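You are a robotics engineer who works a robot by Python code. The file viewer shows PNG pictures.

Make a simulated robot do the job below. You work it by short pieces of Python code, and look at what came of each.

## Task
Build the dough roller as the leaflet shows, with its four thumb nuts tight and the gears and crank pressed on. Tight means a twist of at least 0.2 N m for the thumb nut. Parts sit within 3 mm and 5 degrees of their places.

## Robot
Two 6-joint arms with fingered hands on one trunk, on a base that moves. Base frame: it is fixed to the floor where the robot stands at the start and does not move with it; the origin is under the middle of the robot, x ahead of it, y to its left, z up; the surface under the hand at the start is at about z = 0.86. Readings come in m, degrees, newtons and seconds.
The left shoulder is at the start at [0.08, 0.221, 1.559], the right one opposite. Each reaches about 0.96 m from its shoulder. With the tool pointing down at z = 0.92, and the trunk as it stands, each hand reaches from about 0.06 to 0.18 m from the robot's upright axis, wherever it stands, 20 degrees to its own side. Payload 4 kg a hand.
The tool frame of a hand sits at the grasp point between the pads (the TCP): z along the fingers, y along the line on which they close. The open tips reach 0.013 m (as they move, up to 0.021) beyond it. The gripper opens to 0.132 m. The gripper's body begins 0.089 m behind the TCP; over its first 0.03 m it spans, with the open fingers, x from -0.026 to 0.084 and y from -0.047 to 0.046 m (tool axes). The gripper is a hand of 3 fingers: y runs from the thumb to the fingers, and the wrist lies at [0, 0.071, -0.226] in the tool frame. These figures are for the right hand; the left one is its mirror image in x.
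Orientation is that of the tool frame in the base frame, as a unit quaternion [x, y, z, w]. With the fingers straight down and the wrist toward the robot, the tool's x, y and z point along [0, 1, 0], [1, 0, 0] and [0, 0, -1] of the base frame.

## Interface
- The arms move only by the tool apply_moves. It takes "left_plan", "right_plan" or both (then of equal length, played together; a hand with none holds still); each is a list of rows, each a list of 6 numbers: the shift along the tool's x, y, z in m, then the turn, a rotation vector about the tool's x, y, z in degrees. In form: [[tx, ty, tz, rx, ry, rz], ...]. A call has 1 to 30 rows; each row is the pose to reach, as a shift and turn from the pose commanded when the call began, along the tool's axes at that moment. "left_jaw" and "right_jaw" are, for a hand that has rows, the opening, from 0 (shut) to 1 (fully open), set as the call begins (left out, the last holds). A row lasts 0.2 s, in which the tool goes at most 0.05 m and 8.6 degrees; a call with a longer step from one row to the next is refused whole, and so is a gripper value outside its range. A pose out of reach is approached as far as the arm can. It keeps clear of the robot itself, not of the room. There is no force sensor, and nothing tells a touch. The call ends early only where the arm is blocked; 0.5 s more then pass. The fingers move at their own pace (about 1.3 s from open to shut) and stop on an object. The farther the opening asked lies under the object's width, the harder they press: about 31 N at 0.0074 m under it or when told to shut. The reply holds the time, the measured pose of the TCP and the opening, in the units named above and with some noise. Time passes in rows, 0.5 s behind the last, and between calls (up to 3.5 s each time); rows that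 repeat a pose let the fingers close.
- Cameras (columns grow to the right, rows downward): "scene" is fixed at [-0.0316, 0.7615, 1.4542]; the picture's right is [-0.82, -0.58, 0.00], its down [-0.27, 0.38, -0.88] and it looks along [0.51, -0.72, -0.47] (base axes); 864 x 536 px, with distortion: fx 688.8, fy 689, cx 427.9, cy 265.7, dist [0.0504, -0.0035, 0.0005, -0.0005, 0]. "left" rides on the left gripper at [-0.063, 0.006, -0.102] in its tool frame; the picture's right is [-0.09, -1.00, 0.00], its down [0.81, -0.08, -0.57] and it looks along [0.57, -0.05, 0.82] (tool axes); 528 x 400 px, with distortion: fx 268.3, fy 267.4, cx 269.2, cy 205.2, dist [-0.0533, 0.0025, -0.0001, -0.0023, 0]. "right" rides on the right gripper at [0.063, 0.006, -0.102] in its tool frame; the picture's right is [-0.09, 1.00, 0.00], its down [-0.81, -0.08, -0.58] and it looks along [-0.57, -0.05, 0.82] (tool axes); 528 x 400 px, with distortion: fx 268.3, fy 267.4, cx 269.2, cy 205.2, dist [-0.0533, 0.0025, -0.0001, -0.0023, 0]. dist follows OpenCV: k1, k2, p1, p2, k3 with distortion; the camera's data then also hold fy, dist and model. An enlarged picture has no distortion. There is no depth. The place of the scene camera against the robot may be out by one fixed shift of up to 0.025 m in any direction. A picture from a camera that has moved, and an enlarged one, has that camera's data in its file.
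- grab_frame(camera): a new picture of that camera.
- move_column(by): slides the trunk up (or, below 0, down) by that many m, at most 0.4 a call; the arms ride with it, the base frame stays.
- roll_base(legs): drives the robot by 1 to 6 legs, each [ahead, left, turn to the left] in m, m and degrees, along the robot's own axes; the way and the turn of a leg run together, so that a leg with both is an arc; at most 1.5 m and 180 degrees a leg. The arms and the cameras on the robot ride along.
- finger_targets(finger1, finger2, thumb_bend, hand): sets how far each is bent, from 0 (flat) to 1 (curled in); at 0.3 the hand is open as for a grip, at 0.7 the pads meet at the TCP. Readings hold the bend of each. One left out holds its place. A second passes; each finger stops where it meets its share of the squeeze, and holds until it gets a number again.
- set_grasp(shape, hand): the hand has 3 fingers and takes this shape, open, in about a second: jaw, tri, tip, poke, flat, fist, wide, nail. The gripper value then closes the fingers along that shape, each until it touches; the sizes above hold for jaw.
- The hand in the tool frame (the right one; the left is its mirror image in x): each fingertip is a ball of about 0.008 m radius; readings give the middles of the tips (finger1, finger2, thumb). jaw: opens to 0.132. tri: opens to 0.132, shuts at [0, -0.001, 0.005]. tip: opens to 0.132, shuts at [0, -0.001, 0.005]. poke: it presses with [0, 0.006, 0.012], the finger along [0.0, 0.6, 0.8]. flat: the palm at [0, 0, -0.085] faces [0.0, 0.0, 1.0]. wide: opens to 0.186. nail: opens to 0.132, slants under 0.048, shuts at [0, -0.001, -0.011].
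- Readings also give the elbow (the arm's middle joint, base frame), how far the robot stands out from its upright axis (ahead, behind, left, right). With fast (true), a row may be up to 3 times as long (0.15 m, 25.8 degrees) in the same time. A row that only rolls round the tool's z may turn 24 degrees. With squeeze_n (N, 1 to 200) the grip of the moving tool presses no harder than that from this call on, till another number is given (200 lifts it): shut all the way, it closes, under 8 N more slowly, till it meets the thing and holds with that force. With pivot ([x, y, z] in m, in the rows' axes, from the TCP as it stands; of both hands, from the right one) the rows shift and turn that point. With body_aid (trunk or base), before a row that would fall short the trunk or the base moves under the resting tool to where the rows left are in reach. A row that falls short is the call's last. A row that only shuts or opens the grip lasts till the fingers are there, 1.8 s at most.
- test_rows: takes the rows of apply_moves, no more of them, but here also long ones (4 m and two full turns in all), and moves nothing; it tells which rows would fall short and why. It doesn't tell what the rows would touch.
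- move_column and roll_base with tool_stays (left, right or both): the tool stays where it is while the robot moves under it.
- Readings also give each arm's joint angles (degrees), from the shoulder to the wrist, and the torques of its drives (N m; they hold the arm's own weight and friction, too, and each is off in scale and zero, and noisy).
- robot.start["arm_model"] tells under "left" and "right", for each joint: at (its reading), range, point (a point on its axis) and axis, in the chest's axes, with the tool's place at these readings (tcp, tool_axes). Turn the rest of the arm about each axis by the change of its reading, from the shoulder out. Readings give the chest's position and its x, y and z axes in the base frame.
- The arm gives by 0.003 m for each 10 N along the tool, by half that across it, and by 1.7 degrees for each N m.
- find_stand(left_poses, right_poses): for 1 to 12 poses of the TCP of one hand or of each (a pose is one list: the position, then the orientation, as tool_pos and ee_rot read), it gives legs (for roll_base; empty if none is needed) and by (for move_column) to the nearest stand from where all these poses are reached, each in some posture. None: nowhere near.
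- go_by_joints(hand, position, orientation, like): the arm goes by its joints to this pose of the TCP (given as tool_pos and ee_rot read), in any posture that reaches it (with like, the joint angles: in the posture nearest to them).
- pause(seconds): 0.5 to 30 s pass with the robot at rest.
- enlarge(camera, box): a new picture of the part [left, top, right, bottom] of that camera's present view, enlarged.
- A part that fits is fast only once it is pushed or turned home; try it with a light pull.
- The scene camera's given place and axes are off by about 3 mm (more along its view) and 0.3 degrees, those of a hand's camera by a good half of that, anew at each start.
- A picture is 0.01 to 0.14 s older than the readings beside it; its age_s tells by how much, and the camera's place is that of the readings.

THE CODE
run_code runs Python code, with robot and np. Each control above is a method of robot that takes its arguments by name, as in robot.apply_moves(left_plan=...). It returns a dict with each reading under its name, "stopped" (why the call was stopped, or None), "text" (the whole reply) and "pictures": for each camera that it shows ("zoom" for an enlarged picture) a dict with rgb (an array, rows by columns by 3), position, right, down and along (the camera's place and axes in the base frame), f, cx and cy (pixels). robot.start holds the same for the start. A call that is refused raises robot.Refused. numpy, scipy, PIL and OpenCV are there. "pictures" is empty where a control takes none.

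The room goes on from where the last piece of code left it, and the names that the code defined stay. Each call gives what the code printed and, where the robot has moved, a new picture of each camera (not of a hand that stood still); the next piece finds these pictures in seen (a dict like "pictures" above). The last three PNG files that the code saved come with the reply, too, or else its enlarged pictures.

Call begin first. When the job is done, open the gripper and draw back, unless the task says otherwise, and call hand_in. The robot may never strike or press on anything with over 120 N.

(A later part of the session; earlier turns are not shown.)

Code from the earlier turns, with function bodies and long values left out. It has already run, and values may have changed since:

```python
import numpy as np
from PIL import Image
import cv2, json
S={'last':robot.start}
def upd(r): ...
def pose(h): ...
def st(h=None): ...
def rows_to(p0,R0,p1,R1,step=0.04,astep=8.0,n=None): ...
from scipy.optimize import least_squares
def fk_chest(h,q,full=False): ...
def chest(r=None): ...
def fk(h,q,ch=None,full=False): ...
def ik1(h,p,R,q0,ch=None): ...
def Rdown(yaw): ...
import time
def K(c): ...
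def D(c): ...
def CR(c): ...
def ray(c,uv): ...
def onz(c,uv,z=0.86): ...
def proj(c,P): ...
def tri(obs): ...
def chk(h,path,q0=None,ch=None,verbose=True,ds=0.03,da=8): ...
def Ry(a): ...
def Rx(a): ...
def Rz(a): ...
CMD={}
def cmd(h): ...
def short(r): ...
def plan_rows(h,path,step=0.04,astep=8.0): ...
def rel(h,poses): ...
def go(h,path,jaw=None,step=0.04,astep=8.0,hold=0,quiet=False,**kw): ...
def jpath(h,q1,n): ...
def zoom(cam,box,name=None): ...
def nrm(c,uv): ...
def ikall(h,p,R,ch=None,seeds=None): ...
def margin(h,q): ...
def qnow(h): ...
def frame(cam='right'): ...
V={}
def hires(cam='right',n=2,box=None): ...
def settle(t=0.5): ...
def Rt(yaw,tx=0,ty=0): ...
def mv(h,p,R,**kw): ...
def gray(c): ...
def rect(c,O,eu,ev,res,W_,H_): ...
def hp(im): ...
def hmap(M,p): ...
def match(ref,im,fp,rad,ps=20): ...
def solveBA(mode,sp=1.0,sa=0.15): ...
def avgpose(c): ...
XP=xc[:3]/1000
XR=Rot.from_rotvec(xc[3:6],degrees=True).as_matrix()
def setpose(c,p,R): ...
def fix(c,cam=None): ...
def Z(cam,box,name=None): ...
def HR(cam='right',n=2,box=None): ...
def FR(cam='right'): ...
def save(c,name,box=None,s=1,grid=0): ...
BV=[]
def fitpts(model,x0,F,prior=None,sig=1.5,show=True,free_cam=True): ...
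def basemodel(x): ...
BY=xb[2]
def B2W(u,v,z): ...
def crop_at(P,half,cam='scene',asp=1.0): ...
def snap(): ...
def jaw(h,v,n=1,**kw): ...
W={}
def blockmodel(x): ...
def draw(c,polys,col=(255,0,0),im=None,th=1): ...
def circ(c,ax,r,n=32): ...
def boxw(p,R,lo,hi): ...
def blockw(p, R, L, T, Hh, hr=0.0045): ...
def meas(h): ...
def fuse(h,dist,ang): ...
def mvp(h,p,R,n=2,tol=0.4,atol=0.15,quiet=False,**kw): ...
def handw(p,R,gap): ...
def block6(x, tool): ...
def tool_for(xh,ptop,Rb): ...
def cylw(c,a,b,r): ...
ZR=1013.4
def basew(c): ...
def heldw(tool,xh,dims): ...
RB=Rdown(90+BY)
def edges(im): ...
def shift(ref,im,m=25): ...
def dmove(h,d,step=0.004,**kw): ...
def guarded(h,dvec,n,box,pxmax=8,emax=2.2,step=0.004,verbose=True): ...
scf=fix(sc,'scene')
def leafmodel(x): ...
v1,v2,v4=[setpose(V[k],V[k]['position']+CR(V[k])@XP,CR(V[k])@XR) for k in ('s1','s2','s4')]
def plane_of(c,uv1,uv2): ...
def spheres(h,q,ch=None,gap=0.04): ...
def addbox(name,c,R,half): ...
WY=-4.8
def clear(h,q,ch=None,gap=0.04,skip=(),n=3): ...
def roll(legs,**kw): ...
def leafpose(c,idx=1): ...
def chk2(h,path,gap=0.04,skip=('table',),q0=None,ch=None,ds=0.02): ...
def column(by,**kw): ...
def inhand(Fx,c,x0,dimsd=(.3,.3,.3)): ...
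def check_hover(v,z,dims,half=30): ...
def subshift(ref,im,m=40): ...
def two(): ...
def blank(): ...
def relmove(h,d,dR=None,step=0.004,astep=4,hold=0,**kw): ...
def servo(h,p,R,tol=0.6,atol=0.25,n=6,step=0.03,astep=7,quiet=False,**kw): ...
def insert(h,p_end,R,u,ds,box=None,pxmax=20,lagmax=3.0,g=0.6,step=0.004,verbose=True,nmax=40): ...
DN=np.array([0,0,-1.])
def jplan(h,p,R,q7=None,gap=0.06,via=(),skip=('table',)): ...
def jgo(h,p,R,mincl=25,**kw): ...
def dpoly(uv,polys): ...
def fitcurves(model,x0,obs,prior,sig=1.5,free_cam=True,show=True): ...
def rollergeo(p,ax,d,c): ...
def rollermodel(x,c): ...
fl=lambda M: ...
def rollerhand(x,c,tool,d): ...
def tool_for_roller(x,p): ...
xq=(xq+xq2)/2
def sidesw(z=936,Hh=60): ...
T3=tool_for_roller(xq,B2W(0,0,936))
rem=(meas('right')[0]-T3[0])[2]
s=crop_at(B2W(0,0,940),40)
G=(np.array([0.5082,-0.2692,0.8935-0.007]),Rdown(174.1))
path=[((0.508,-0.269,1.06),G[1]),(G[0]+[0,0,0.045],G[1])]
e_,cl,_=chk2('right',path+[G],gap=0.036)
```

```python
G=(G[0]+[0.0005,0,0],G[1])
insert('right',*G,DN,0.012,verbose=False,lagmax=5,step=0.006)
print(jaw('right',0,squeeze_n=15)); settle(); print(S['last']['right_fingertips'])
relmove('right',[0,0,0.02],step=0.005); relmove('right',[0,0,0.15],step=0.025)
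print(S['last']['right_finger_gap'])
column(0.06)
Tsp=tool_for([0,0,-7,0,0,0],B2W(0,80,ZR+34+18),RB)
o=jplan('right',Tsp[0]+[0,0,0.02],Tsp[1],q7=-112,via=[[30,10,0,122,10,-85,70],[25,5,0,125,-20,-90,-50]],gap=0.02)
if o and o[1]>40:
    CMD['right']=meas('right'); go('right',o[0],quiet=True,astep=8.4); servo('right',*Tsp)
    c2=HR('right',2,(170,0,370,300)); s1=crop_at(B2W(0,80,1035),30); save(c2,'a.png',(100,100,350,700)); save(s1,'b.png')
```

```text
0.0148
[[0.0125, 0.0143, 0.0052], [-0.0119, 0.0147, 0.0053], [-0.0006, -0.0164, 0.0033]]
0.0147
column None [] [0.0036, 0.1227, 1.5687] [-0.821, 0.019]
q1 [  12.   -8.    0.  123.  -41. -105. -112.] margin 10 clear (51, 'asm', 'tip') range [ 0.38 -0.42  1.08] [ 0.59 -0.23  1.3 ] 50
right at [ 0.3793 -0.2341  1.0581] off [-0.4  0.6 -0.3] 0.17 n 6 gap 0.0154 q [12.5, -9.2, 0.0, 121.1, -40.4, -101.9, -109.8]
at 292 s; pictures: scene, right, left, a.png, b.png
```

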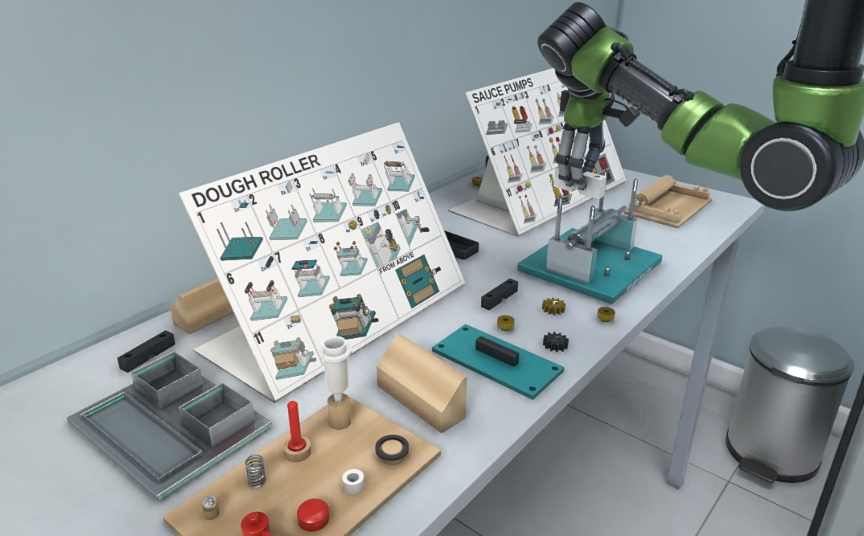

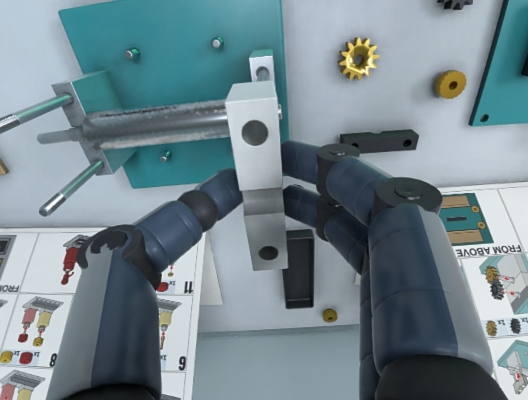

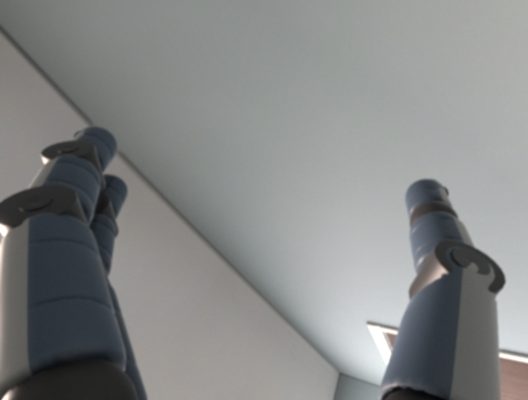

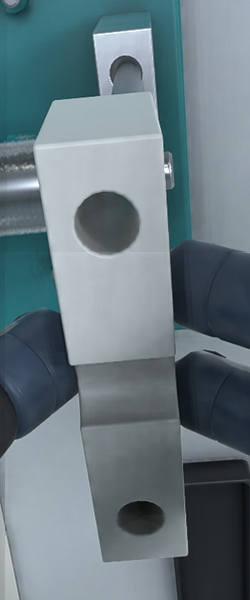

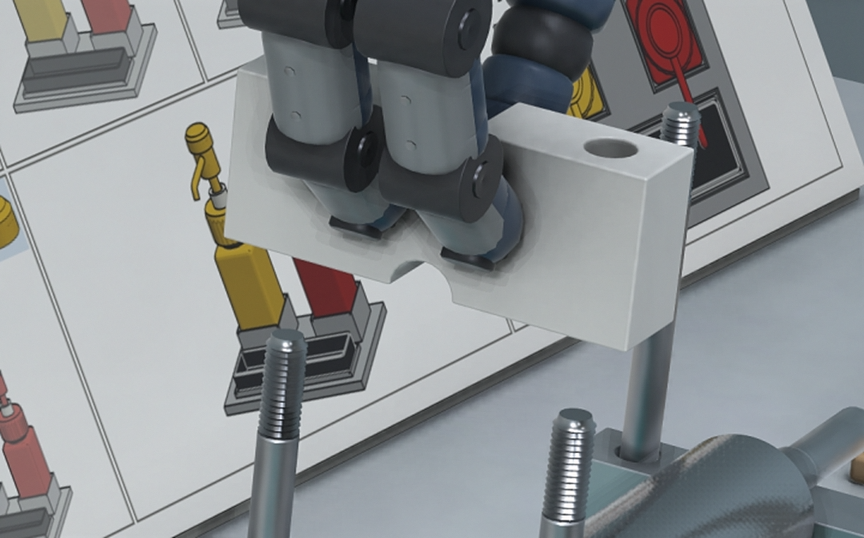

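```python
ZR=1014.5
F3={'tFR':[(c2,(134,247)),(s1,(694,149))],'tFL':[(c2,(262,236)),(s1,(644,181))],'bFR':[(c2,(151,200)),(s1,(675,318))],'bFL':[(c2,(253,191)),(s1,(625,351))],
'tBR':[(c2,(204,662))],'tBL':[(c2,(288,655)),(s1,(238,68))],'hF':[(c2,(207,323)),(s1,(611,148))],'hB':[(c2,(241,618))],'bBL':[(s1,(225,237))]}
xh=inhand(F3,c2,[0,0,-7,0,0,0,83.4,17.6,33.5])
def scene_rel(s,rods,xh,tool,pts):
    # pixel residuals (seen minus model) of rod tips and of the held part, in mm at that distance
    k=np.linalg.norm(s['position']-B2W(0,0,1000))/s['f']*1000
    a=np.mean([np.array(uv)-proj(s,B2W(u,v,ZR))[0] for (u,v),uv in rods],0)*k
    M=block6(xh,tool); b=np.mean([np.array(o[1])-proj(s,M[n])[0] for n,L in pts.items() for o in L if o[0] is s],0)*k
    print('scene residual mm: rods',a.round(2),'part',b.round(2)); return b-a
scene_rel(s1,[((30,80),(287,334)),((-30,80),(576,415))],xh,c2['tool'],F3)
def thread_on(v,Hh,zseat_top,early=0,dv=0.3,du=0,RBk=None):
    RBk=RBk or RB
    servo('right',*tool_for(xh,B2W(du,v+dv,ZR+Hh+12),RBk),n=3)
    ok=insert('right',*tool_for(xh,B2W(du,v+dv,ZR+Hh-12),RBk),DN,0.003,[222,100,290,150],pxmax=24,lagmax=4.5,verbose=False)
    print('threaded',ok,(meas('right')[0]-tool_for(xh,B2W(du,v+dv,ZR+Hh-12),RBk)[0])*1000)
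    if ok:
        jaw('right',0,squeeze_n=7)
        ok=insert('right',*tool_for(xh,B2W(du,v+dv,zseat_top+early),RBk),DN,0.008,None,lagmax=3.5,step=0.004,verbose=False)
        print('down',ok,(meas('right')[0]-tool_for(xh,B2W(du,v+dv,zseat_top+early),RBk)[0])*1000,S['last']['right_joint torques'])
    return ok
ok=thread_on(80,34,970,early=4)
save(crop_at(B2W(0,80,965),30),'a.png',(100,0,800,538))
```

```text
fit [-0.1  -0.55 -8.16  2.31 -0.54  0.66 83.15 17.73 33.24] 
 sd [0.42 0.42 0.49 0.32 0.15 0.15 0.19 0.16 0.19] rms px 0.95 cam shifts [[-0.1, -0.1, 0.1], [0.6, 0.5, -0.5]]
fit [-0.34 -0.37 -7.94  2.01 -0.28  0.53 83.29 17.69 33.46] 
 sd [0.22 0.11 0.45 0.38 0.3  0.16 0.27 0.18 0.3 ] rms px 0.76 cam shifts [[0.0, 0.0, 0.0]]
scene residual mm: rods [ 0.9  -0.66] part [ 1.76 -1.23]
right at [ 0.3783 -0.2336  1.0534] off [-1.1  0.1  0.8] 0.18 n 3 gap 0.0154 q [13.6, -9.2, 0.0, 120.7, -38.4, -101.4, -110.6]
threaded True [ 0.3176 -1.2286  0.1256]
  guard stop
down False [ 0.8706 -1.4509  1.0459] [0.05, 1.03, -1.49, 2.67, 0.61, 0.26, -0.09]
at 310 s; pictures: scene, right, a.png
```

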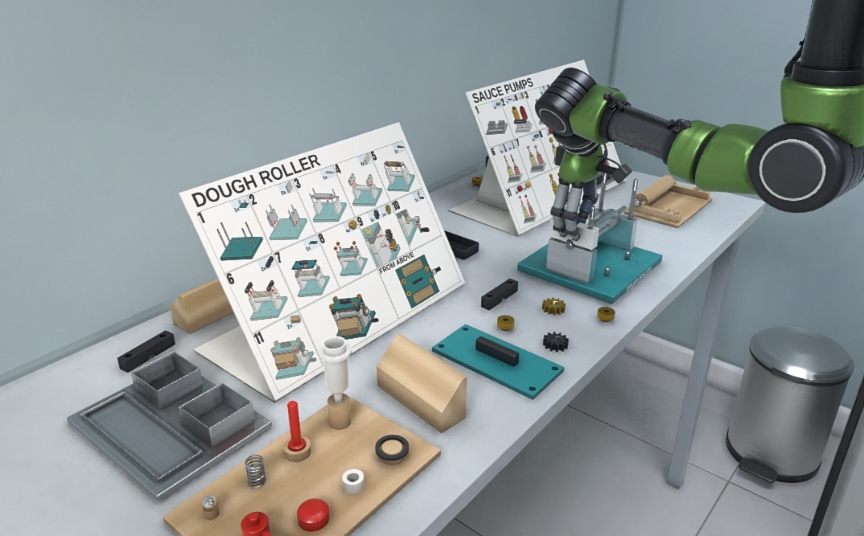

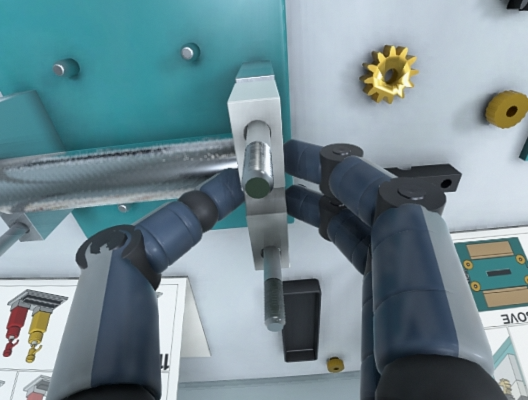

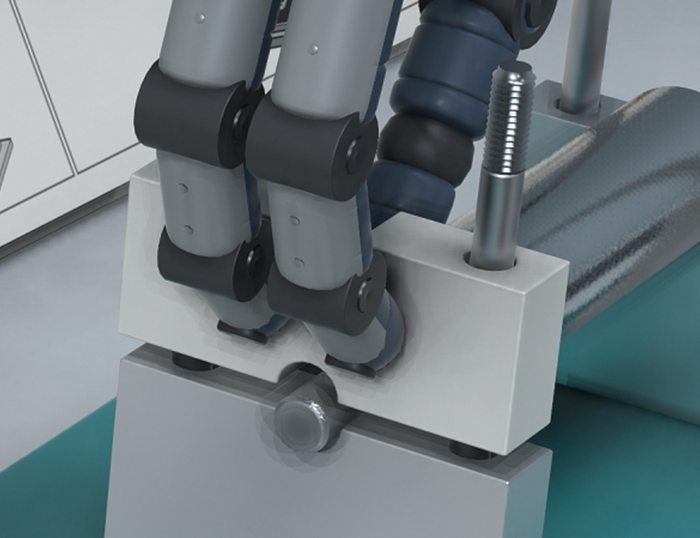

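```python
relmove('right',[0,0,0.004]); print(S['last']['right_joint torques'])
jaw('right',0.22); settle()
p,R=meas('right'); relmove('right',[0,0,1.07-p[2]],step=0.015)
save(crop_at(B2W(0,80,955),30),'a.png',(100,0,800,538))
```

```text
[1.07, 1.97, -0.98, 5.74, 0.21, 0.25, -0.13]
at 315 s; pictures: scene, right, a.png
```

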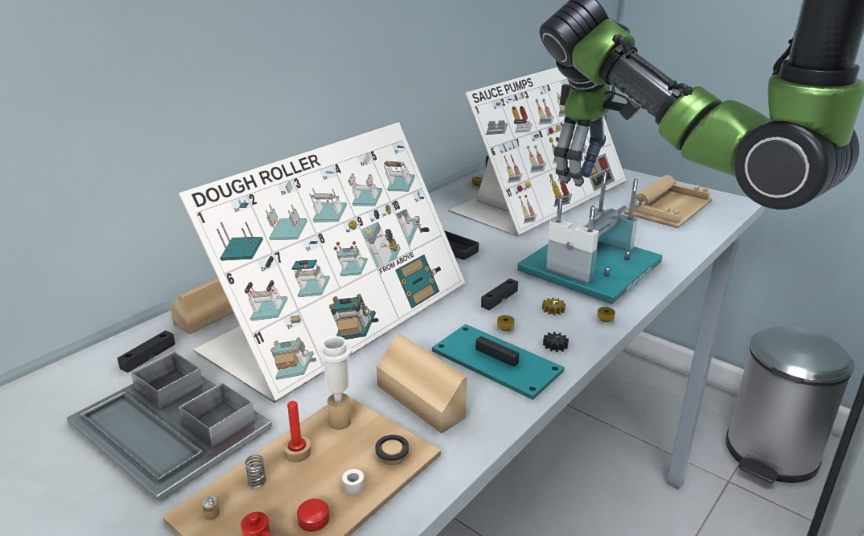

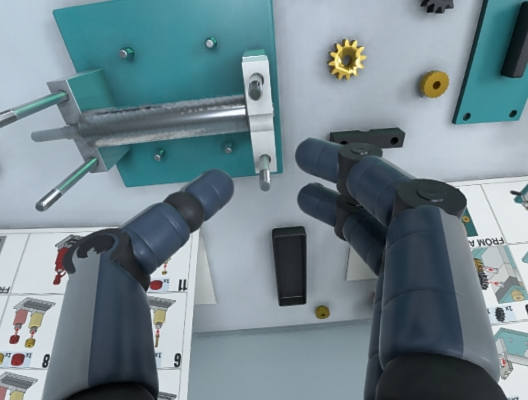

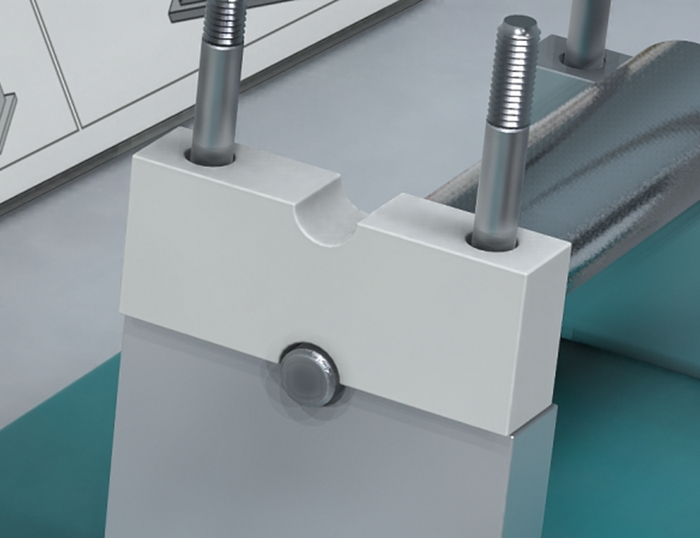

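```python
path=[((0.33,-0.55,1.16),Rt(85,0,0)),((0.36,-0.80,1.25),Rt(40,0,-5))]
e_,cl,q=chk2('right',path)
if e_>1:
    for yaw in (30,40,50,60,70,80):
        for ty in (-20,-10,0,10): print(yaw,ty,[q.round(0) for q in ikall('right',(0.33,-0.78,1.22),Rt(yaw,0,ty))])
blank()
```

```text
[ 0.33 -0.55  1.16] q [  56.   18.    0.  106.  -24.  -91. -149.] err 0.0 margin 13 clear (46, 'asm', 'tip')
   [ 0.36 -0.8   1.25] q [ 63.  77.   0.  12. -39. -76. -96.] err 1.6 margin 10 clear (193, 'asm', 'tip')
30 -20 [array([ 65.,  49.,   0.,  62., -38., -87., -94.]), array([ 65.,  49.,   0.,  62., 142.,  87.,  86.])]
30 -10 [array([ 65.,  58.,   0.,  46., -39., -90., -95.]), array([ 65.,  58.,   0.,  46., 141.,  90.,  85.])]
30 0 []
30 10 []
40 -20 [array([  66.,   47.,    0.,   65.,  -33.,  -82., -103.]), array([ 66.,  47.,   0.,  65., 147.,  82.,  77.])]
40 -10 [array([  65.,   55.,    0.,   51.,  -36.,  -86., -105.])]
40 0 [array([  64.,   68.,    0.,   26.,  -39.,  -84., -103.])]
40 10 []
50 -20 [array([  68.,   46.,    0.,   67.,  -27.,  -78., -113.])]
50 -10 [array([  66.,   53.,    0.,   55.,  -32.,  -81., -115.])]
50 0 [array([  65.,   62.,    0.,   37.,  -36.,  -82., -115.])]
50 10 []
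60 -20 [array([  69.,   45.,    0.,   68.,  -20.,  -74., -123.])]
60 -10 [array([  67.,   51.,    0.,   58.,  -26.,  -78., -125.])]
60 0 [array([  65.,   59.,    0.,   44.,  -32.,  -79., -126.])]
60 10 []
70 -20 [array([  71.,   45.,    0.,   68.,  -12.,  -71., -134.])]
70 -10 [array([  68.,   50.,    0.,   60.,  -20.,  -74., -136.])]
70 0 [array([  66.,   56.,    0.,   49.,  -28.,  -76., -136.])]
70 10 [array([  64.,   66.,    0.,   29.,  -36.,  -74., -134.])]
80 -20 [array([  73.,   46.,    0.,   66.,   -4.,  -69., -145.])]
80 -10 [array([  70.,   50.,    0.,   61.,  -13.,  -72., -146.])]
80 0 [array([  67.,   55.,    0.,   52.,  -22.,  -73., -147.])]
80 10 [array([  64.,   60.,    0.,   40.,  -31.,  -73., -146.])]
at 315 s; pictures: z.png
```

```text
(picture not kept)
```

```python
path=[((0.33,-0.55,1.16),Rt(85,0,0)),((0.33,-0.78,1.22),Rt(50,0,-5))]
CMD['right']=meas('right'); go('right',path,jaw=1.0); settle()
W['f']=HR('right',2); save(W['f'],'a.png')
```

```text
right at [ 0.3328 -0.7837  1.2194] err mm [ 2.8 -3.7 -0.6] deg [0.2 0.3 0.2] gap 0.1316 q [65.6, 57.5, 0.0, 46.7, -33.9, -81.9, -115.8]
at 319 s; pictures: scene, right, left, a.png
```

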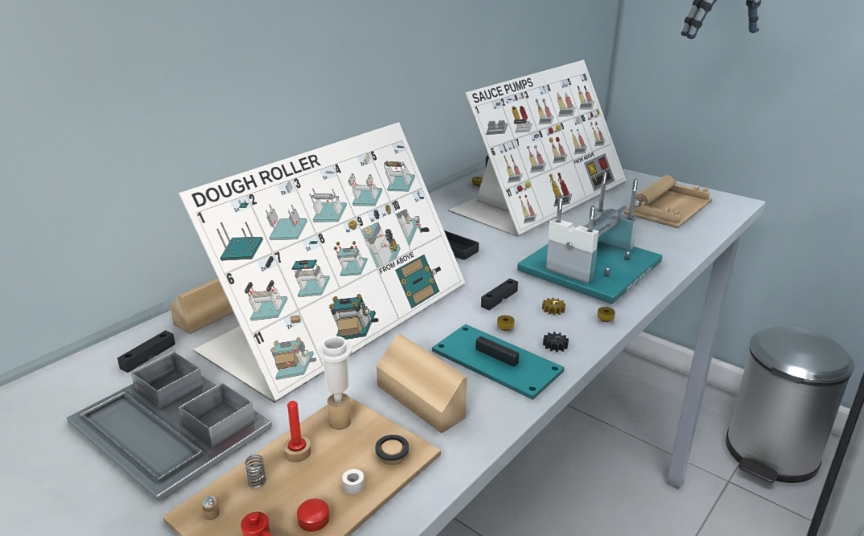

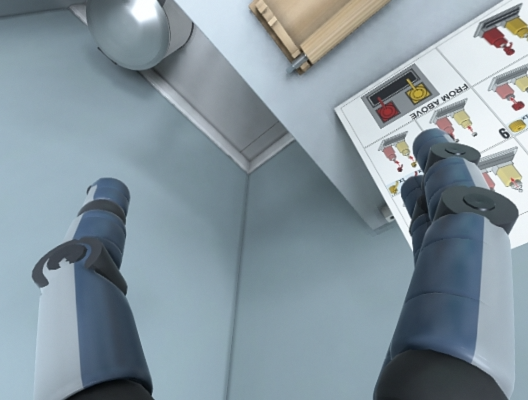

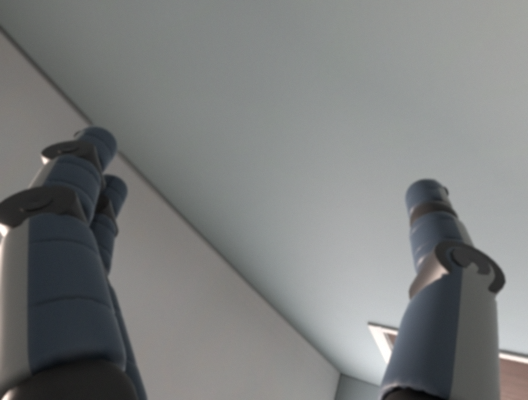

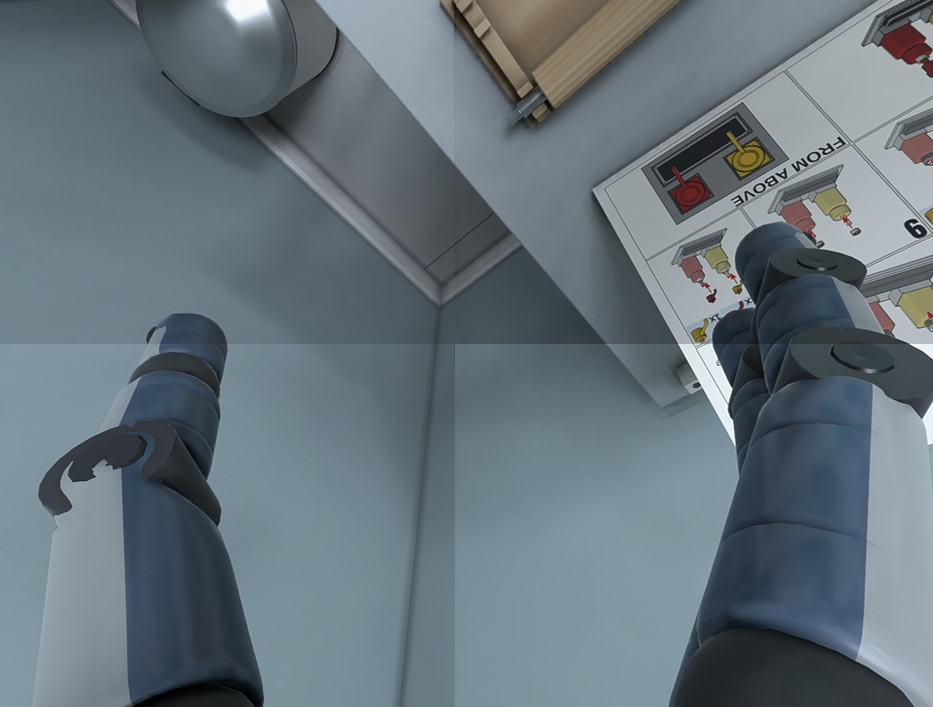

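```python
f=W['f']
print('floor corner',onz(f,(441,282),0),'floor back',onz(f,(508,233),0),'floor side',onz(f,(266,117),0))
for z in (0.08,0.1,0.12): print('skirt top',z,onz(f,(441,305),z),onz(f,(520,246),z))
n1,o1=plane_of(f,(438,330),(402,700)); n2,o2=plane_of(v4,(0,37),(104,28)); n3,o3=plane_of(scf,(618,0),(608,115))
for z in (0.3,1.0): print(np.linalg.lstsq(np.array([n1[:2],n2[:2]]),[n1@o1-n1[2]*z,n2@o2-n2[2]*z],rcond=None)[0],np.linalg.lstsq(np.array([n1[:2],n3[:2]]),[n1@o1-n1[2]*z,n3@o3-n3[2]*z],rcond=None)[0])
print('table corner',onz(f,(661,407),0.859),onz(scf,(765,202),0.859),onz(scf,(418,535),0.859))
print('leg foot',onz(scf,(675,487),0),'bin foot',onz(scf,(775,482),0),onz(scf,(728,440),0))
# column and base from the earlier view
for n,uv,z in [('base front right',(1085,668),0.25),('base',(975,150),0.25),('col foot',(1175,215),0.25),('col foot2',(1345,125),0.25)]:
    print(n,[onz(BV[1],uv,zz).round(3) for zz in (0.2,0.3,0.4)])
print(tri([(BV[1],(1173,215)),(BV[0],(1128,57))]))
```

```text
floor corner [ 0.7487 -1.3418  0.    ] floor back [ 0.7776 -1.0819  0.    ] floor side [ 0.1191 -1.3026  0.    ]
skirt top 0.08 [ 0.7747 -1.3641  0.08  ] [ 0.8    -1.0629  0.08  ]
skirt top 0.1 [ 0.7667 -1.3539  0.1   ] [ 0.7916 -1.0576  0.1   ]
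skirt top 0.12 [ 0.7587 -1.3436  0.12  ] [ 0.7832 -1.0522  0.12  ]
[ 0.7607 -1.3492] [ 0.7069 -1.2793]
[ 0.7762 -1.3701] [ 0.7682 -1.3597]
table corner [ 0.7863 -0.8753  0.859 ] [ 0.1821 -0.8227  0.859 ] [0.2781 0.355  0.859 ]
leg foot [ 0.2289 -0.7907  0.    ] bin foot [ 0.0098 -0.9728  0.    ] [ 0.1588 -1.0727  0.    ]
base front right [array([0.103, 0.26 , 0.2  ]), array([0.124, 0.2  , 0.3  ]), array([0.145, 0.141, 0.4  ])]
base [array([ 0.058, -0.241,  0.2  ]), array([ 0.083, -0.251,  0.3  ]), array([ 0.109, -0.26 ,  0.4  ])]
col foot [array([-0.077, -0.117,  0.2  ]), array([-0.039, -0.139,  0.3  ]), array([ 0.   , -0.161,  0.4  ])]
col foot2 [array([-0.215, -0.118,  0.2  ]), array([-0.163, -0.14 ,  0.3  ]), array([-0.11 , -0.162,  0.4  ])]
(array([-0.0687, -0.1206,  0.2158]), [1.6, 1.6])
at 319 s; pictures: none, as the robot has not moved
```

```python
addbox('wall',np.array([0.7863,-0.8753,1.2])+Rz(WY).apply([0.517,0,0]),Rz(WY),[0.5,3,2])
C0=chest()[1]; C0=Rz(-0.15).as_matrix()@C0
def chest_at(bx,by,hd,zc): return np.array([bx,by,zc])+Rz(hd).apply([0.005,0.002,0]),Rz(hd).as_matrix()@C0
def edge_gap(bx,by,hd):
    pts=Rz(hd).apply([[-0.06,0.12,0],[-0.06,-0.12,0],[-0.29,0.12,0],[-0.29,-0.12,0]])+[bx,by,0]
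    return float(np.min((np.array([0.1821,-0.8227,0])-pts)@Rz(WY).apply([1,0,0])))
def leg_gap(bx,by,hd):
    v=np.abs(Rz(-hd).apply(np.array([0.229-bx,-0.79-by,0]))[:2])-[0.3,0.26]; return float(np.linalg.norm(np.maximum(v,0))+min(v.max(),0)-0.03)
def evalstand(h,poses,b,gap=0.04,skip=('table','asm'),q0=None):
    ch=chest_at(*b); best=None
    for seed in ([q0] if q0 is not None else [[20,45,0,30,s,-70,a] for s,a in ((-30,-90),(30,90))]):
        q=seed; res=[]
        for p,R in poses:
            q,e=ik1(h,np.array(p),R,q,ch)
            if e>0.5: res=None; break
            res.append((clear(h,q,ch,gap,skip)[0],margin(h,q),q))
        if res:
            sc_=min(min(r[0][0] for r in res),3*min(r[1] for r in res))
            if best is None or sc_>best[0]: best=(sc_,res)
    return best
rng_=np.random.default_rng(0)
def search(h,posef,bounds,n=500,gap=0.04,it=300,skip=('table','asm')):
    lo,hi=np.array(bounds).T; out=[]
    def sc_(x,q0=None):
        if edge_gap(*x[:3])<0.04 or leg_gap(*x[:3])<0.05: return None
        ps=posef(x[4:]); sh=chest_at(*x[:4]); s_=sh[0]+sh[1]@np.array([0.0746,-0.2216 if h=='right' else 0.2216,0]); w=ps[0][0]+ps[0][1].apply([0,0.071,-0.226])
        if not 0.5<np.linalg.norm(w-s_)<0.725: return None
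        return evalstand(h,ps,x[:4],gap,skip,q0)
    t=time.time(); k=0
    while k<n and time.time()-t<25:
        x=lo+(hi-lo)*rng_.random(len(lo)); r=sc_(x)
        if r: out.append((r[0],x,r[1])); k+=1
    out.sort(key=lambda o:-o[0]); fin=[]
    for s0,x,res in out[:3]:
        for i in range(it):
            x2=np.clip(x+(hi-lo)*rng_.normal(size=len(lo))*0.04*(rng_.random(len(lo))<0.5),lo,hi); r=sc_(x2,res[0][2])
            if r and r[0]>=s0: s0,x,res=r[0],x2,r[1]
        fin.append((s0,x,res)); print(round(s0),x.round(3),res[0][0],res[0][2].round(0))
    return fin
nut4=np.array([0.762,-0.553,0.875])
o=search('right',lambda y:[(nut4,Rt(*y))],[(-0.05,0.3),(-0.6,0.3),(-50,50),(1.3,1.585),(-180,180),(-8,8),(-12,12)],n=150,it=200)
```

```text
6 [ 0.156 -0.246  2.694  1.585 75.091  2.134 -1.925] (6, 'wall', 'wrist') [  4.  45.   0.   5. -45. -68. -51.]
3 [  0.144  -0.423  -6.544   1.541 -55.947  -3.495   7.57 ] (3, 'wall', 'cam') [-10.  46.   0.  14.  35. -77.  43.]
0 [  0.156  -0.083  22.758   1.55  -67.867  -4.604   8.458] (0, 'leaf2', 'fore') [ 62.  44.   0.  16.  22. -89.  19.]
at 319 s; pictures: none, as the robot has not moved
```

```python
s0=fix(robot.start['pictures']['scene'],'scene'); q=robot.start['left_joint angles']; ch0=chest(robot.start)
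P,R,pts=fk('left',q,ch0,True); d=np.array(robot.start['left_tool_pos'])-P
sh,el,fo,wr=[p+d for p in pts[1:5]]; fl_=P+d+R@np.array([0,0,-0.14]); wa=np.cross(wr-fo,fl_-wr); wa/=np.linalg.norm(wa)
u=(wr-fo)/np.linalg.norm(wr-fo); print(np.linalg.norm(wr-fo))
big=dict(s0); big['rgb']=cv2.resize(s0['rgb'],None,fx=2.5,fy=2.5,interpolation=cv2.INTER_CUBIC); big.update(f=s0['f']*2.5,fy=s0['fy']*2.5,cx=s0['cx']*2.5+.75,cy=s0['cy']*2.5+.75)
w=cylw(big,wr-wa*0.04,wr+wa*0.04,0.037)+cylw(big,wr-u*0.15,wr-u*0.04,0.03)+cylw(big,fo,wr-u*0.15,0.036)+cylw(big,wr,fl_,0.034)
save(draw(big,w),'a.png',(120,280,1000,900))
```

```text
0.23248694587008537
at 319 s; pictures: a.png
```

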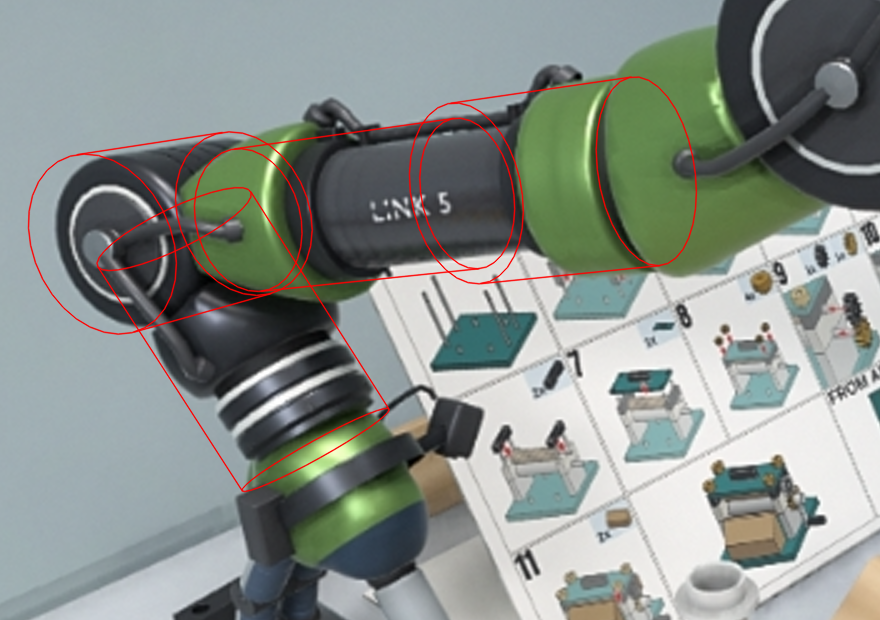

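```python
def spheres(h,q,ch=None,gap=0.04):
    P,R,pts=fk(h,q,ch,True); sh,el,fo,wr=pts[1],pts[2],pts[3],pts[4]; out=[]; sx=1 if h=='right' else -1
    def seg(a,b,r,n,name):
        for t in np.linspace(0,1,n): out.append((a+(b-a)*t,r,name))
    ea=np.cross(fo-el,wr-fo); ea/=np.linalg.norm(ea); u=(fo-wr)/np.linalg.norm(fo-wr)
    seg(sh,el,0.06,6,'upper'); seg(el-ea*0.03,el+ea*0.03,0.06,3,'elbow'); seg(el,fo,0.048,4,'fore'); seg(fo,wr+u*0.17,0.037,4,'fore'); seg(wr+u*0.09,wr+u*0.16,0.029,7,'tube'); seg(wr+u*0.02,wr+u*0.06,0.035,4,'cone')
    T=lambda v:P+R@(np.array(v)*[sx,1,1])
    fl=T([0,0,-0.14]); wa=np.cross(wr-fo,fl-wr); wa/=np.linalg.norm(wa)+1e-9
    seg(wr-wa*0.014,wr+wa*0.014,0.037,3,'wrist'); seg(wr,fl,0.033,5,'neck'); seg(fl,T([0,0,-0.11]),0.036,2,'palm')
    out.append((T([0.068,0.006,-0.108]),0.022,'cam')); out.append((T([-0.035,0,-0.125]),0.016,'box'))
    g=gap/2; kn=0.04+0.35*g
    for x,s in ((0.012,1),(-0.012,1),(0,-1)):
        seg(T([x,s*0.025,-0.088]),T([x,s*kn,-0.038]),0.013,4,'fing'); seg(T([x,s*kn,-0.038]),T([x,s*(g+0.014),-0.005]),0.011,4,'fing'); out.append((T([x,s*(g+0.008),0.005]),0.008,'tip'))
    return out
P=jpath('left',[28,98,0,105,6,-102,-24],8); print(P[-1][0]); CMD.pop('left',None); go('left',P)
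CMD['right']=meas('right'); go('right',[((0.36,-0.55,1.25),Rt(90,0,-10))],jaw=0.4)
sA=FR('scene'); bA=S['last']['robot x, y, heading']
roll([[0.12,-0.12,0]])
sB=FR('scene'); bB=S['last']['robot x, y, heading']; blank()
```

```text
[0.5202 0.5028 2.1077]
left at [0.5183 0.5037 2.1072] err mm [-1.9  0.9 -0.5] deg [-0.   0.   0.3] gap 0.1319 q [28.1, 97.8, 0.0, 105.8, 5.9, -102.4, -24.0]
right at [ 0.3595 -0.551   1.2502] err mm [-0.5 -1.   0.2] deg [-0.3 -0.1 -0.3] gap 0.053 q [58.1, 24.5, 0.0, 113.6, -13.5, -98.3, -151.0]
None [] [0.1227, -0.0009, -0.0] [0.576, 0.29, 0.467, 0.743] [0.1241, 0.001, 1.5685]
at 327 s; pictures: scene, right, left, z.png
```

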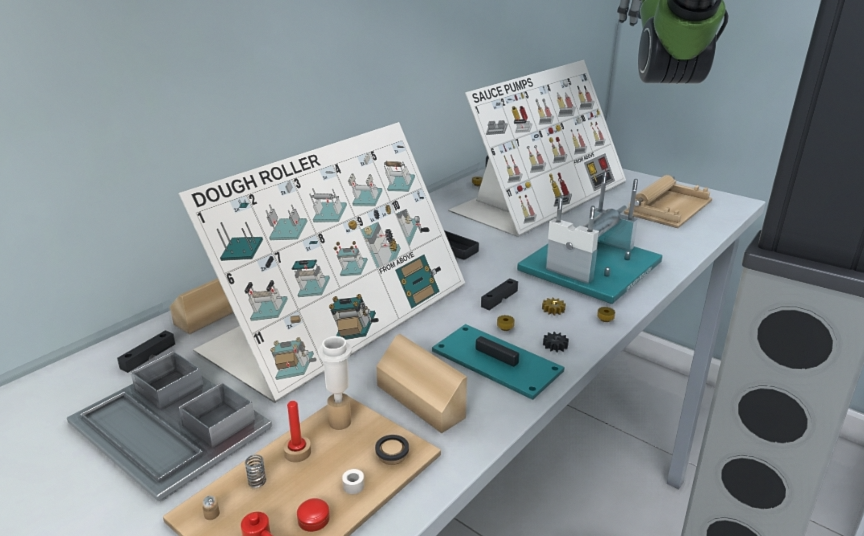

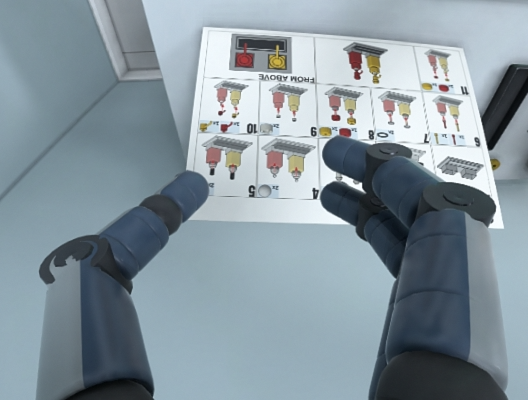

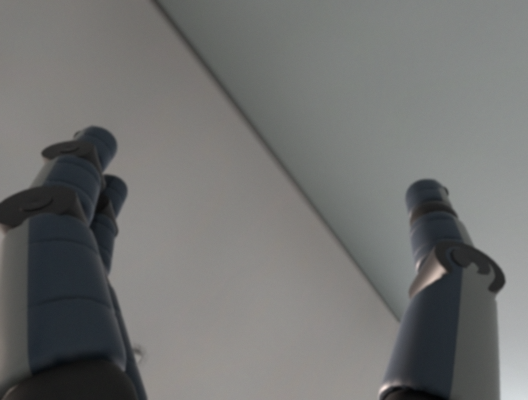

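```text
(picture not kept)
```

```python
s=least_squares(lambda x:np.r_[proj(sB,[bB[0]+x[0],bB[1]+x[1],x[2]])[0]-(744,252),proj(sB,[bB[0]+x[0],bB[1]-x[1],x[2]])[0]-(760,231)],[-0.06,0.05,1.05]); print(s.x,s.fun)
for w in (0.04,0.05,0.06,0.07,0.08):
    o,d=ray(sB,(720,400)); P=o+d*(bB[1]+w-o[1])/d[1]; o2,d2=ray(sB,(825,535)); P2=o2+d2*(bB[1]+w-o2[1])/d2[1]; print(w,P-[bB[0],bB[1],0],P2-[bB[0],bB[1],0])
zoom('scene',[680,180,864,400],'a.png');
```

```text
[-0.0464  0.0335  1.1205] [ 0.5854  0.3963 -0.6223 -0.4225]
0.04 [-0.0584  0.04    0.9308] [-0.1971  0.04    0.8004]
0.05 [-0.0597  0.05    0.938 ] [-0.1965  0.05    0.8094]
0.06 [-0.061   0.06    0.9452] [-0.1959  0.06    0.8184]
0.07 [-0.0622  0.07    0.9524] [-0.1952  0.07    0.8274]
0.08 [-0.0635  0.08    0.9596] [-0.1946  0.08    0.8364]
at 327 s; pictures: a.png
```

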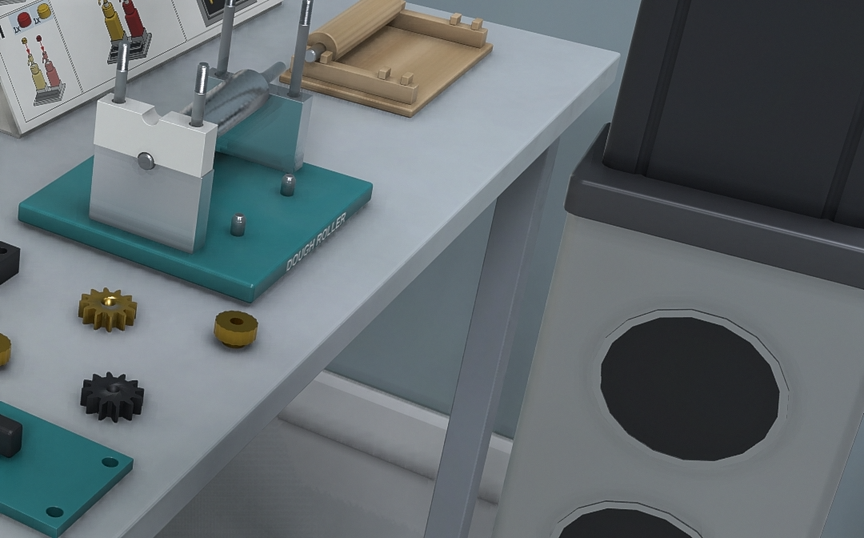

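```python
def edge_gap(bx,by,hd):
    pts=Rz(hd).apply([[-0.045,0.1,0],[-0.045,-0.1,0],[-0.25,0.1,0],[-0.25,-0.1,0]])+[bx,by,0]
    return float(np.min((np.array([0.1821,-0.8227,0])-pts)@Rz(WY).apply([1,0,0])))
def stand_for(h,p,R,az,hd,zc=1.583,dist=0.715):
    w=np.array(p)+R.apply([0,0.071,-0.226])+[-0.003,0,0.003]; dz=zc-w[2]
    if dist<=dz: return None
    s=w[:2]-np.sqrt(dist**2-dz**2)*np.array([np.cos(np.radians(az)),np.sin(np.radians(az))])
    b=s-Rz(hd).apply([0.0796,-0.2196 if h=='right' else 0.2236,0])[:2]; return np.array([b[0],b[1],hd,zc])
def scan(h,p,oris,azs,hds,gap=0.04,zcs=(1.583,),top=6,dist=0.715,skip=('table','asm'),dz=(0,0.03)):
    out=[]
    for o in oris:
        R=Rt(*o)
        for az in azs:
            for zc in zcs:
                c=[stand_for(h,p,R,az,hd,zc,dist) for hd in hds]; c=[b for b in c if b is not None and edge_gap(*b[:3])>0.03 and leg_gap(*b[:3])>0.04 and abs(az-b[2])<100]
                if not c: continue
                b=min(c,key=lambda b:abs(b[2])); rel=((o[0]-az+180)%360)-180; sg=1 if h=='right' else -1
                r=evalstand(h,[(np.array(p)+[0,0,z],R) for z in dz],b,gap,skip,q0=[sg*(b[2]-az),45,0,30,-30*np.sign(rel)*sg,-70,-rel*sg])
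                if r: out.append((r[0],o,az,b,r[1]))
    out.sort(key=lambda x:-x[0])
    for s,o,az,b,r in out[:top]: print(s,o,az,b.round(3),'edge',round(edge_gap(*b[:3]),3),clear(h,r[0][2],chest_at(*b),gap,skip,2),r[0][2].round(0))
    return out
import itertools as it_
print('nut4'); o=scan('right',nut4,list(it_.product((75,85,95,105,-85,-95,-105),(-6,0,6),(-3,0,3))),(-50,-40,-30,-15,0,15),(0,15,30,45))
```

```text
nut4
16 (75, -6, 0) -40 [ 0.227  0.029 15.     1.583] edge 0.035 [(16, 'leaf2', 'tube'), (20, 'wall', 'box')] [ 55.  39.   0.  21. -41. -51. -91.]
14 (75, -6, 0) 15 [ 0.173 -0.427  0.     1.583] edge 0.078 [(14, 'leaf2', 'tube'), (15, 'wall', 'wrist')] [-15.  39.   0.  20. -30. -79. -49.]
14 (75, 0, 0) -40 [ 0.192  0.007 30.     1.583] edge 0.039 [(14, 'leaf2', 'tube'), (18, 'wall', 'wrist')] [ 70.  38.   0.  21. -49. -51. -86.]
13 (75, -6, 0) -30 [ 0.227 -0.02   0.     1.583] edge 0.059 [(13, 'leaf2', 'tube'), (20, 'wall', 'box')] [ 30.  39.   0.  20. -40. -57. -83.]
12 (85, -6, 0) -40 [ 0.219  0.03  15.     1.583] edge 0.044 [(12, 'leaf2', 'tube'), (17, 'wall', 'box')] [  55.   39.    0.   21.  -40.  -46. -100.]
11 (75, -6, 0) -15 [ 0.173 -0.149  0.     1.583] edge 0.101 [(11, 'leaf2', 'tube'), (20, 'wall', 'box')] [ 15.  39.   0.  20. -38. -65. -71.]
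at 327 s; pictures: none, as the robot has not moved
```

```python
sp2=np.array([0.748,-0.787,0.888]); crk=np.array([0.765,-0.607,0.905])
print('spacer ends'); o=scan('right',sp2,list(it_.product((82,-98),(-12,-6,0,6,12),(-5,0,5))),(-50,-40,-30,-20,-10),(0,15,30,-15),gap=0.1,top=4)
print('spacer across'); o=scan('right',sp2,list(it_.product((172,-8),(-20,-10,0,10,20),(-40,-25,0,25,40))),(-50,-40,-30,-20,-10),(0,15,30,-15),gap=0.036,top=4,zcs=(1.583,1.5))
print('crank'); o=scan('right',crk,list(it_.product((60,75,90),(-10,-5,0,5),(-4,0,4))),(-50,-40,-30,-15,0),(0,15,30,45),gap=0.03,top=4)
```

```text
spacer ends
23 (82, -12, -5) -40 [ 0.227 -0.189  0.     1.583] edge 0.045 [(23, 'leaf2', 'cone'), (24, 'wall', 'box')] [  40.   40.    0.   21.  -30.  -45. -102.]
21 (82, -6, -5) -40 [ 0.233 -0.167  0.     1.583] edge 0.041 [(21, 'leaf2', 'tube'), (23, 'wall', 'box')] [ 40.  40.   0.  21. -39. -44. -96.]
20 (82, -12, -5) -30 [ 0.172 -0.267  0.     1.583] edge 0.093 [(20, 'leaf2', 'cone'), (24, 'wall', 'box')] [ 30.  41.   0.  20. -32. -50. -92.]
18 (82, -12, -5) -20 [ 0.132 -0.354  0.     1.583] edge 0.126 [(18, 'leaf2', 'cone'), (24, 'wall', 'box')] [ 20.  41.   0.  20. -33. -54. -82.]
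spacer across
21 (172, 20, -40) -50 [ 0.211 -0.315  0.     1.583] edge 0.05 [(21, 'wall', 'fing'), (38, 'leaf2', 'cone')] [ 50.  30.   0.  21.  88. -55. 101.]
21 (172, 20, -40) -50 [ 0.157 -0.251  0.     1.5  ] edge 0.11 [(21, 'wall', 'fing'), (35, 'leaf2', 'cone')] [ 50.  39.   0.  21.  81. -56. 113.]
21 (172, 20, -40) -40 [ 0.154 -0.372  0.     1.583] edge 0.102 [(21, 'wall', 'fing'), (46, 'leaf2', 'cone')] [ 40.  30.   0.  21.  95. -47. 101.]
21 (172, 20, -40) -40 [ 0.09  -0.318  0.     1.5  ] edge 0.171 [(21, 'wall', 'fing'), (43, 'leaf2', 'cone')] [ 40.  40.   0.  21.  86. -47. 114.]
crank
24 (60, -10, -4) -15 [ 0.14  -0.207  0.     1.583] edge 0.13 [(24, 'wall', 'fing'), (32, 'leaf2', 'cone')] [ 15.  42.   0.  20. -32. -70. -61.]
23 (75, -10, -4) -40 [0.243 0.008 0.    1.583] edge 0.045 [(23, 'wall', 'box'), (30, 'leaf2', 'cone')] [ 40.  42.   0.  21. -34. -51. -95.]
23 (75, -10, -4) -30 [ 0.187 -0.072  0.     1.583] edge 0.095 [(23, 'wall', 'box'), (28, 'leaf2', 'cone')] [ 30.  42.   0.  20. -35. -56. -86.]
23 (75, -10, -4) -15 [ 0.131 -0.208  0.     1.583] edge 0.139 [(23, 'wall', 'box'), (26, 'leaf2', 'cone')] [ 15.  43.   0.  20. -34. -63. -73.]
at 327 s; pictures: none, as the robot has not moved
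```

```python
def drive_to(x,y,hd=0):
    b=S['last']['robot x, y, heading']; d=Rz(-b[2]).apply([x-b[0],y-b[1],0])
    print('edge',round(edge_gap(x,y,hd),3),'leg',round(leg_gap(x,y,hd),3))
    if abs(hd-b[2])>1: return roll([[float(d[0]),float(d[1]),0],[0,0,float(hd-b[2])]])
    return roll([[float(d[0]),float(d[1]),0]])
mv('right',(0.46,-0.55,1.27),Rt(90,0,-15))
drive_to(0.225,-0.175); column(0.014)
path=[((0.72,-0.74,1.22),Rt(84,-6,-3))]
e_,cl,q=chk2('right',path,gap=0.08)
if e_<1 and cl>20:
    CMD['right']=meas('right'); go('right',path,jaw=0.75); settle()
    W['g']=HR('right',2,(180,0,440,140)); save(W['g'],'a.png')
```

```text
right at [ 0.4616 -0.548   1.2678] err mm [ 1.6  2.  -2.2] deg [-0.1  0.1 -0. ] gap 0.0522 q [52.1, 12.6, 0.0, 136.9, -14.6, -108.5, -146.4]
edge 0.048 leg 0.325
None [] [0.2218, -0.1748, -0.0] [0.577, 0.29, 0.467, 0.619] [0.2236, -0.1731, 1.5692]
column None [] [0.2249, -0.1734, 1.5805] [-0.835, 0.005]
   [ 0.72 -0.74  1.22] q [  36.   29.    0.   99.  -29. -105. -132.] err 0.0 margin 6 clear (50, 'wall', 'box')
right at [ 0.7231 -0.7402  1.2212] err mm [ 3.1 -0.2  1.2] deg [ 0.2 -0.  -0. ] gap 0.099 q [36.2, 29.0, 0.0, 99.5, -28.4, -105.4, -132.5]
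at 334 s; pictures: scene, right, left, a.png
```

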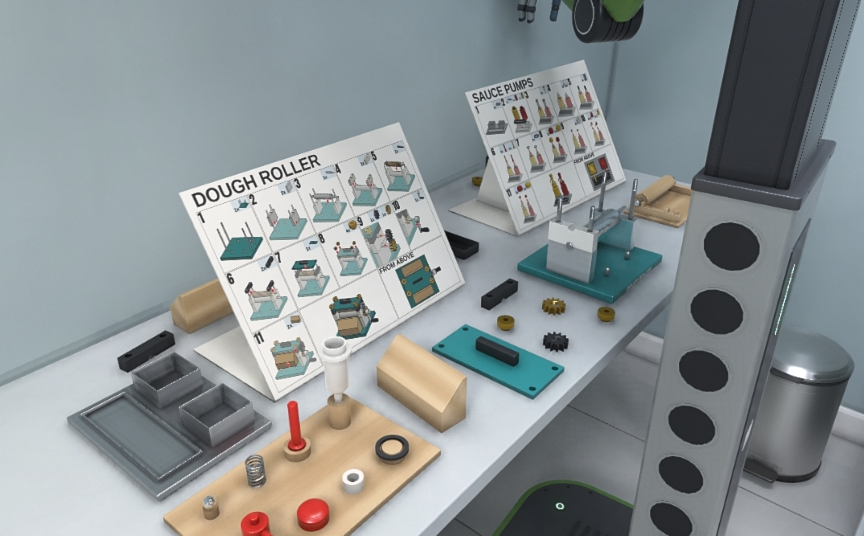

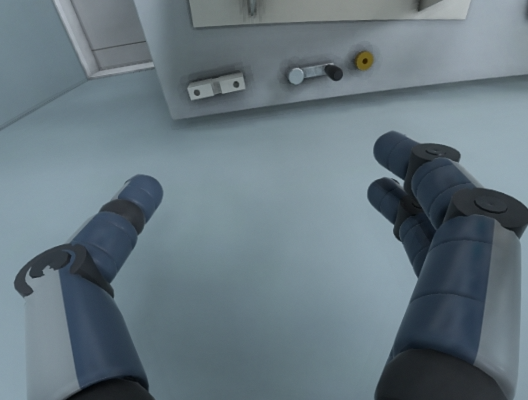

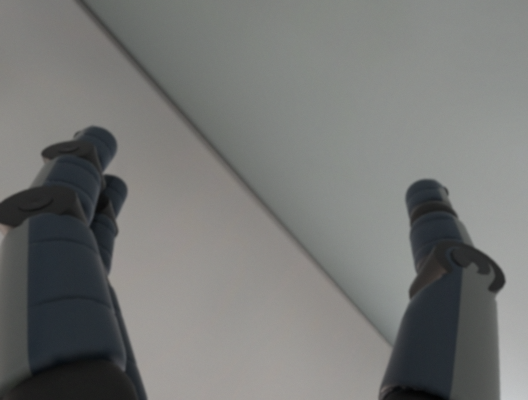

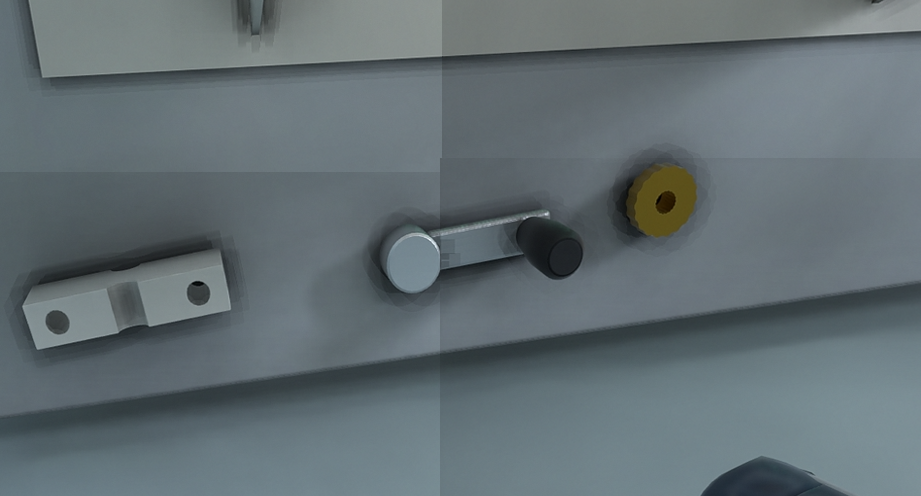

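```python
g=W['g']; v3z=setpose(V['s3z'],V['s3z']['position']+CR(V['s3z'])@XP,CR(V['s3z'])@XR)
h1,h2=onz(g,(58,322),0.8935),onz(g,(198,293),0.8935); print(h1,h2,np.linalg.norm(h1-h2),onz(v3z,(113,109),0.8935),onz(v3z,(196,168),0.8935))
for n,a,b in [('h1',(58,322),(113,109)),('h2',(198,293),(196,168)),('hub',(413,262),(308,252)),('handle',(565,256),(362,307)),('nut',(666,202),(423,331))]: print(n,*tri([(g,a),(v3z,b)]))
print('foot',onz(g,(42,77),0.862),onz(g,(900,32),0.862),'ribs',onz(g,(256,33),0.862),onz(g,(875,2),0.862))
spc=(h1+h2)/2; spy=np.degrees(np.arctan2(*(h2-h1)[[1,0]])); print(spc,spy)
G=(np.array([spc[0],spc[1],0.8855]),Rt(spy,-6,-4))
path=[((0.735,G[0][1],1.13),G[1]),((0.742,G[0][1],1.0),G[1]),(G[0]+[0,0,0.05],G[1]),G]
e_,cl,q=chk2('right',path,gap=0.104,ds=0.01); print(clear('right',q,None,0.104,('asm',),5)); blank()
```

```text
[ 0.7478 -0.8174  0.8935] [ 0.7493 -0.758   0.8935] 0.05942302992593174 [ 0.7481 -0.8149  0.8935] [ 0.7496 -0.7549  0.8935]
h1 [ 0.7513 -0.8195  0.8808] [0.7, 0.7]
h2 [ 0.7535 -0.7584  0.8781] [0.8, 0.8]
hub [ 0.7647 -0.6627  0.8611] [0.2, 0.2]
handle [ 0.7656 -0.6065  0.9007] [0.5, 0.5]
nut [ 0.765  -0.5479  0.8616] [0.8, 0.8]
foot [ 0.6677 -0.7979  0.862 ] [ 0.7209 -0.4525  0.862 ] ribs [ 0.6702 -0.713   0.862 ] [ 0.7084 -0.465   0.862 ]
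[ 0.7486 -0.7877  0.8935] 88.56494354216966
   [ 0.735 -0.788  1.13 ] q [  39.   28.    0.   84.  -24.  -87. -131.] err 0.0 margin 11 clear (32, 'wall', 'box')
   [ 0.742 -0.788  1.   ] q [  39.   27.    0.   63.  -26.  -68. -121.] err 0.0 margin 29 clear (11, 'leaf2', 'cam')
   [ 0.749 -0.788  0.936] q [  39.   32.    0.   45.  -30.  -56. -114.] err 0.0 margin 43 clear (19, 'wall', 'box')
   [ 0.749 -0.788  0.886] q [ 39.  44.   0.  12. -41. -39. -97.] err 0.8 margin 10 clear (19, 'wall', 'box')
[(8, 'table', 'tip'), (20, 'wall', 'box'), (22, 'leaf2', 'cone'), (61, 'stand2', 'tip'), (422, 'leaf1', 'elbow')]
at 334 s; pictures: z.png
```

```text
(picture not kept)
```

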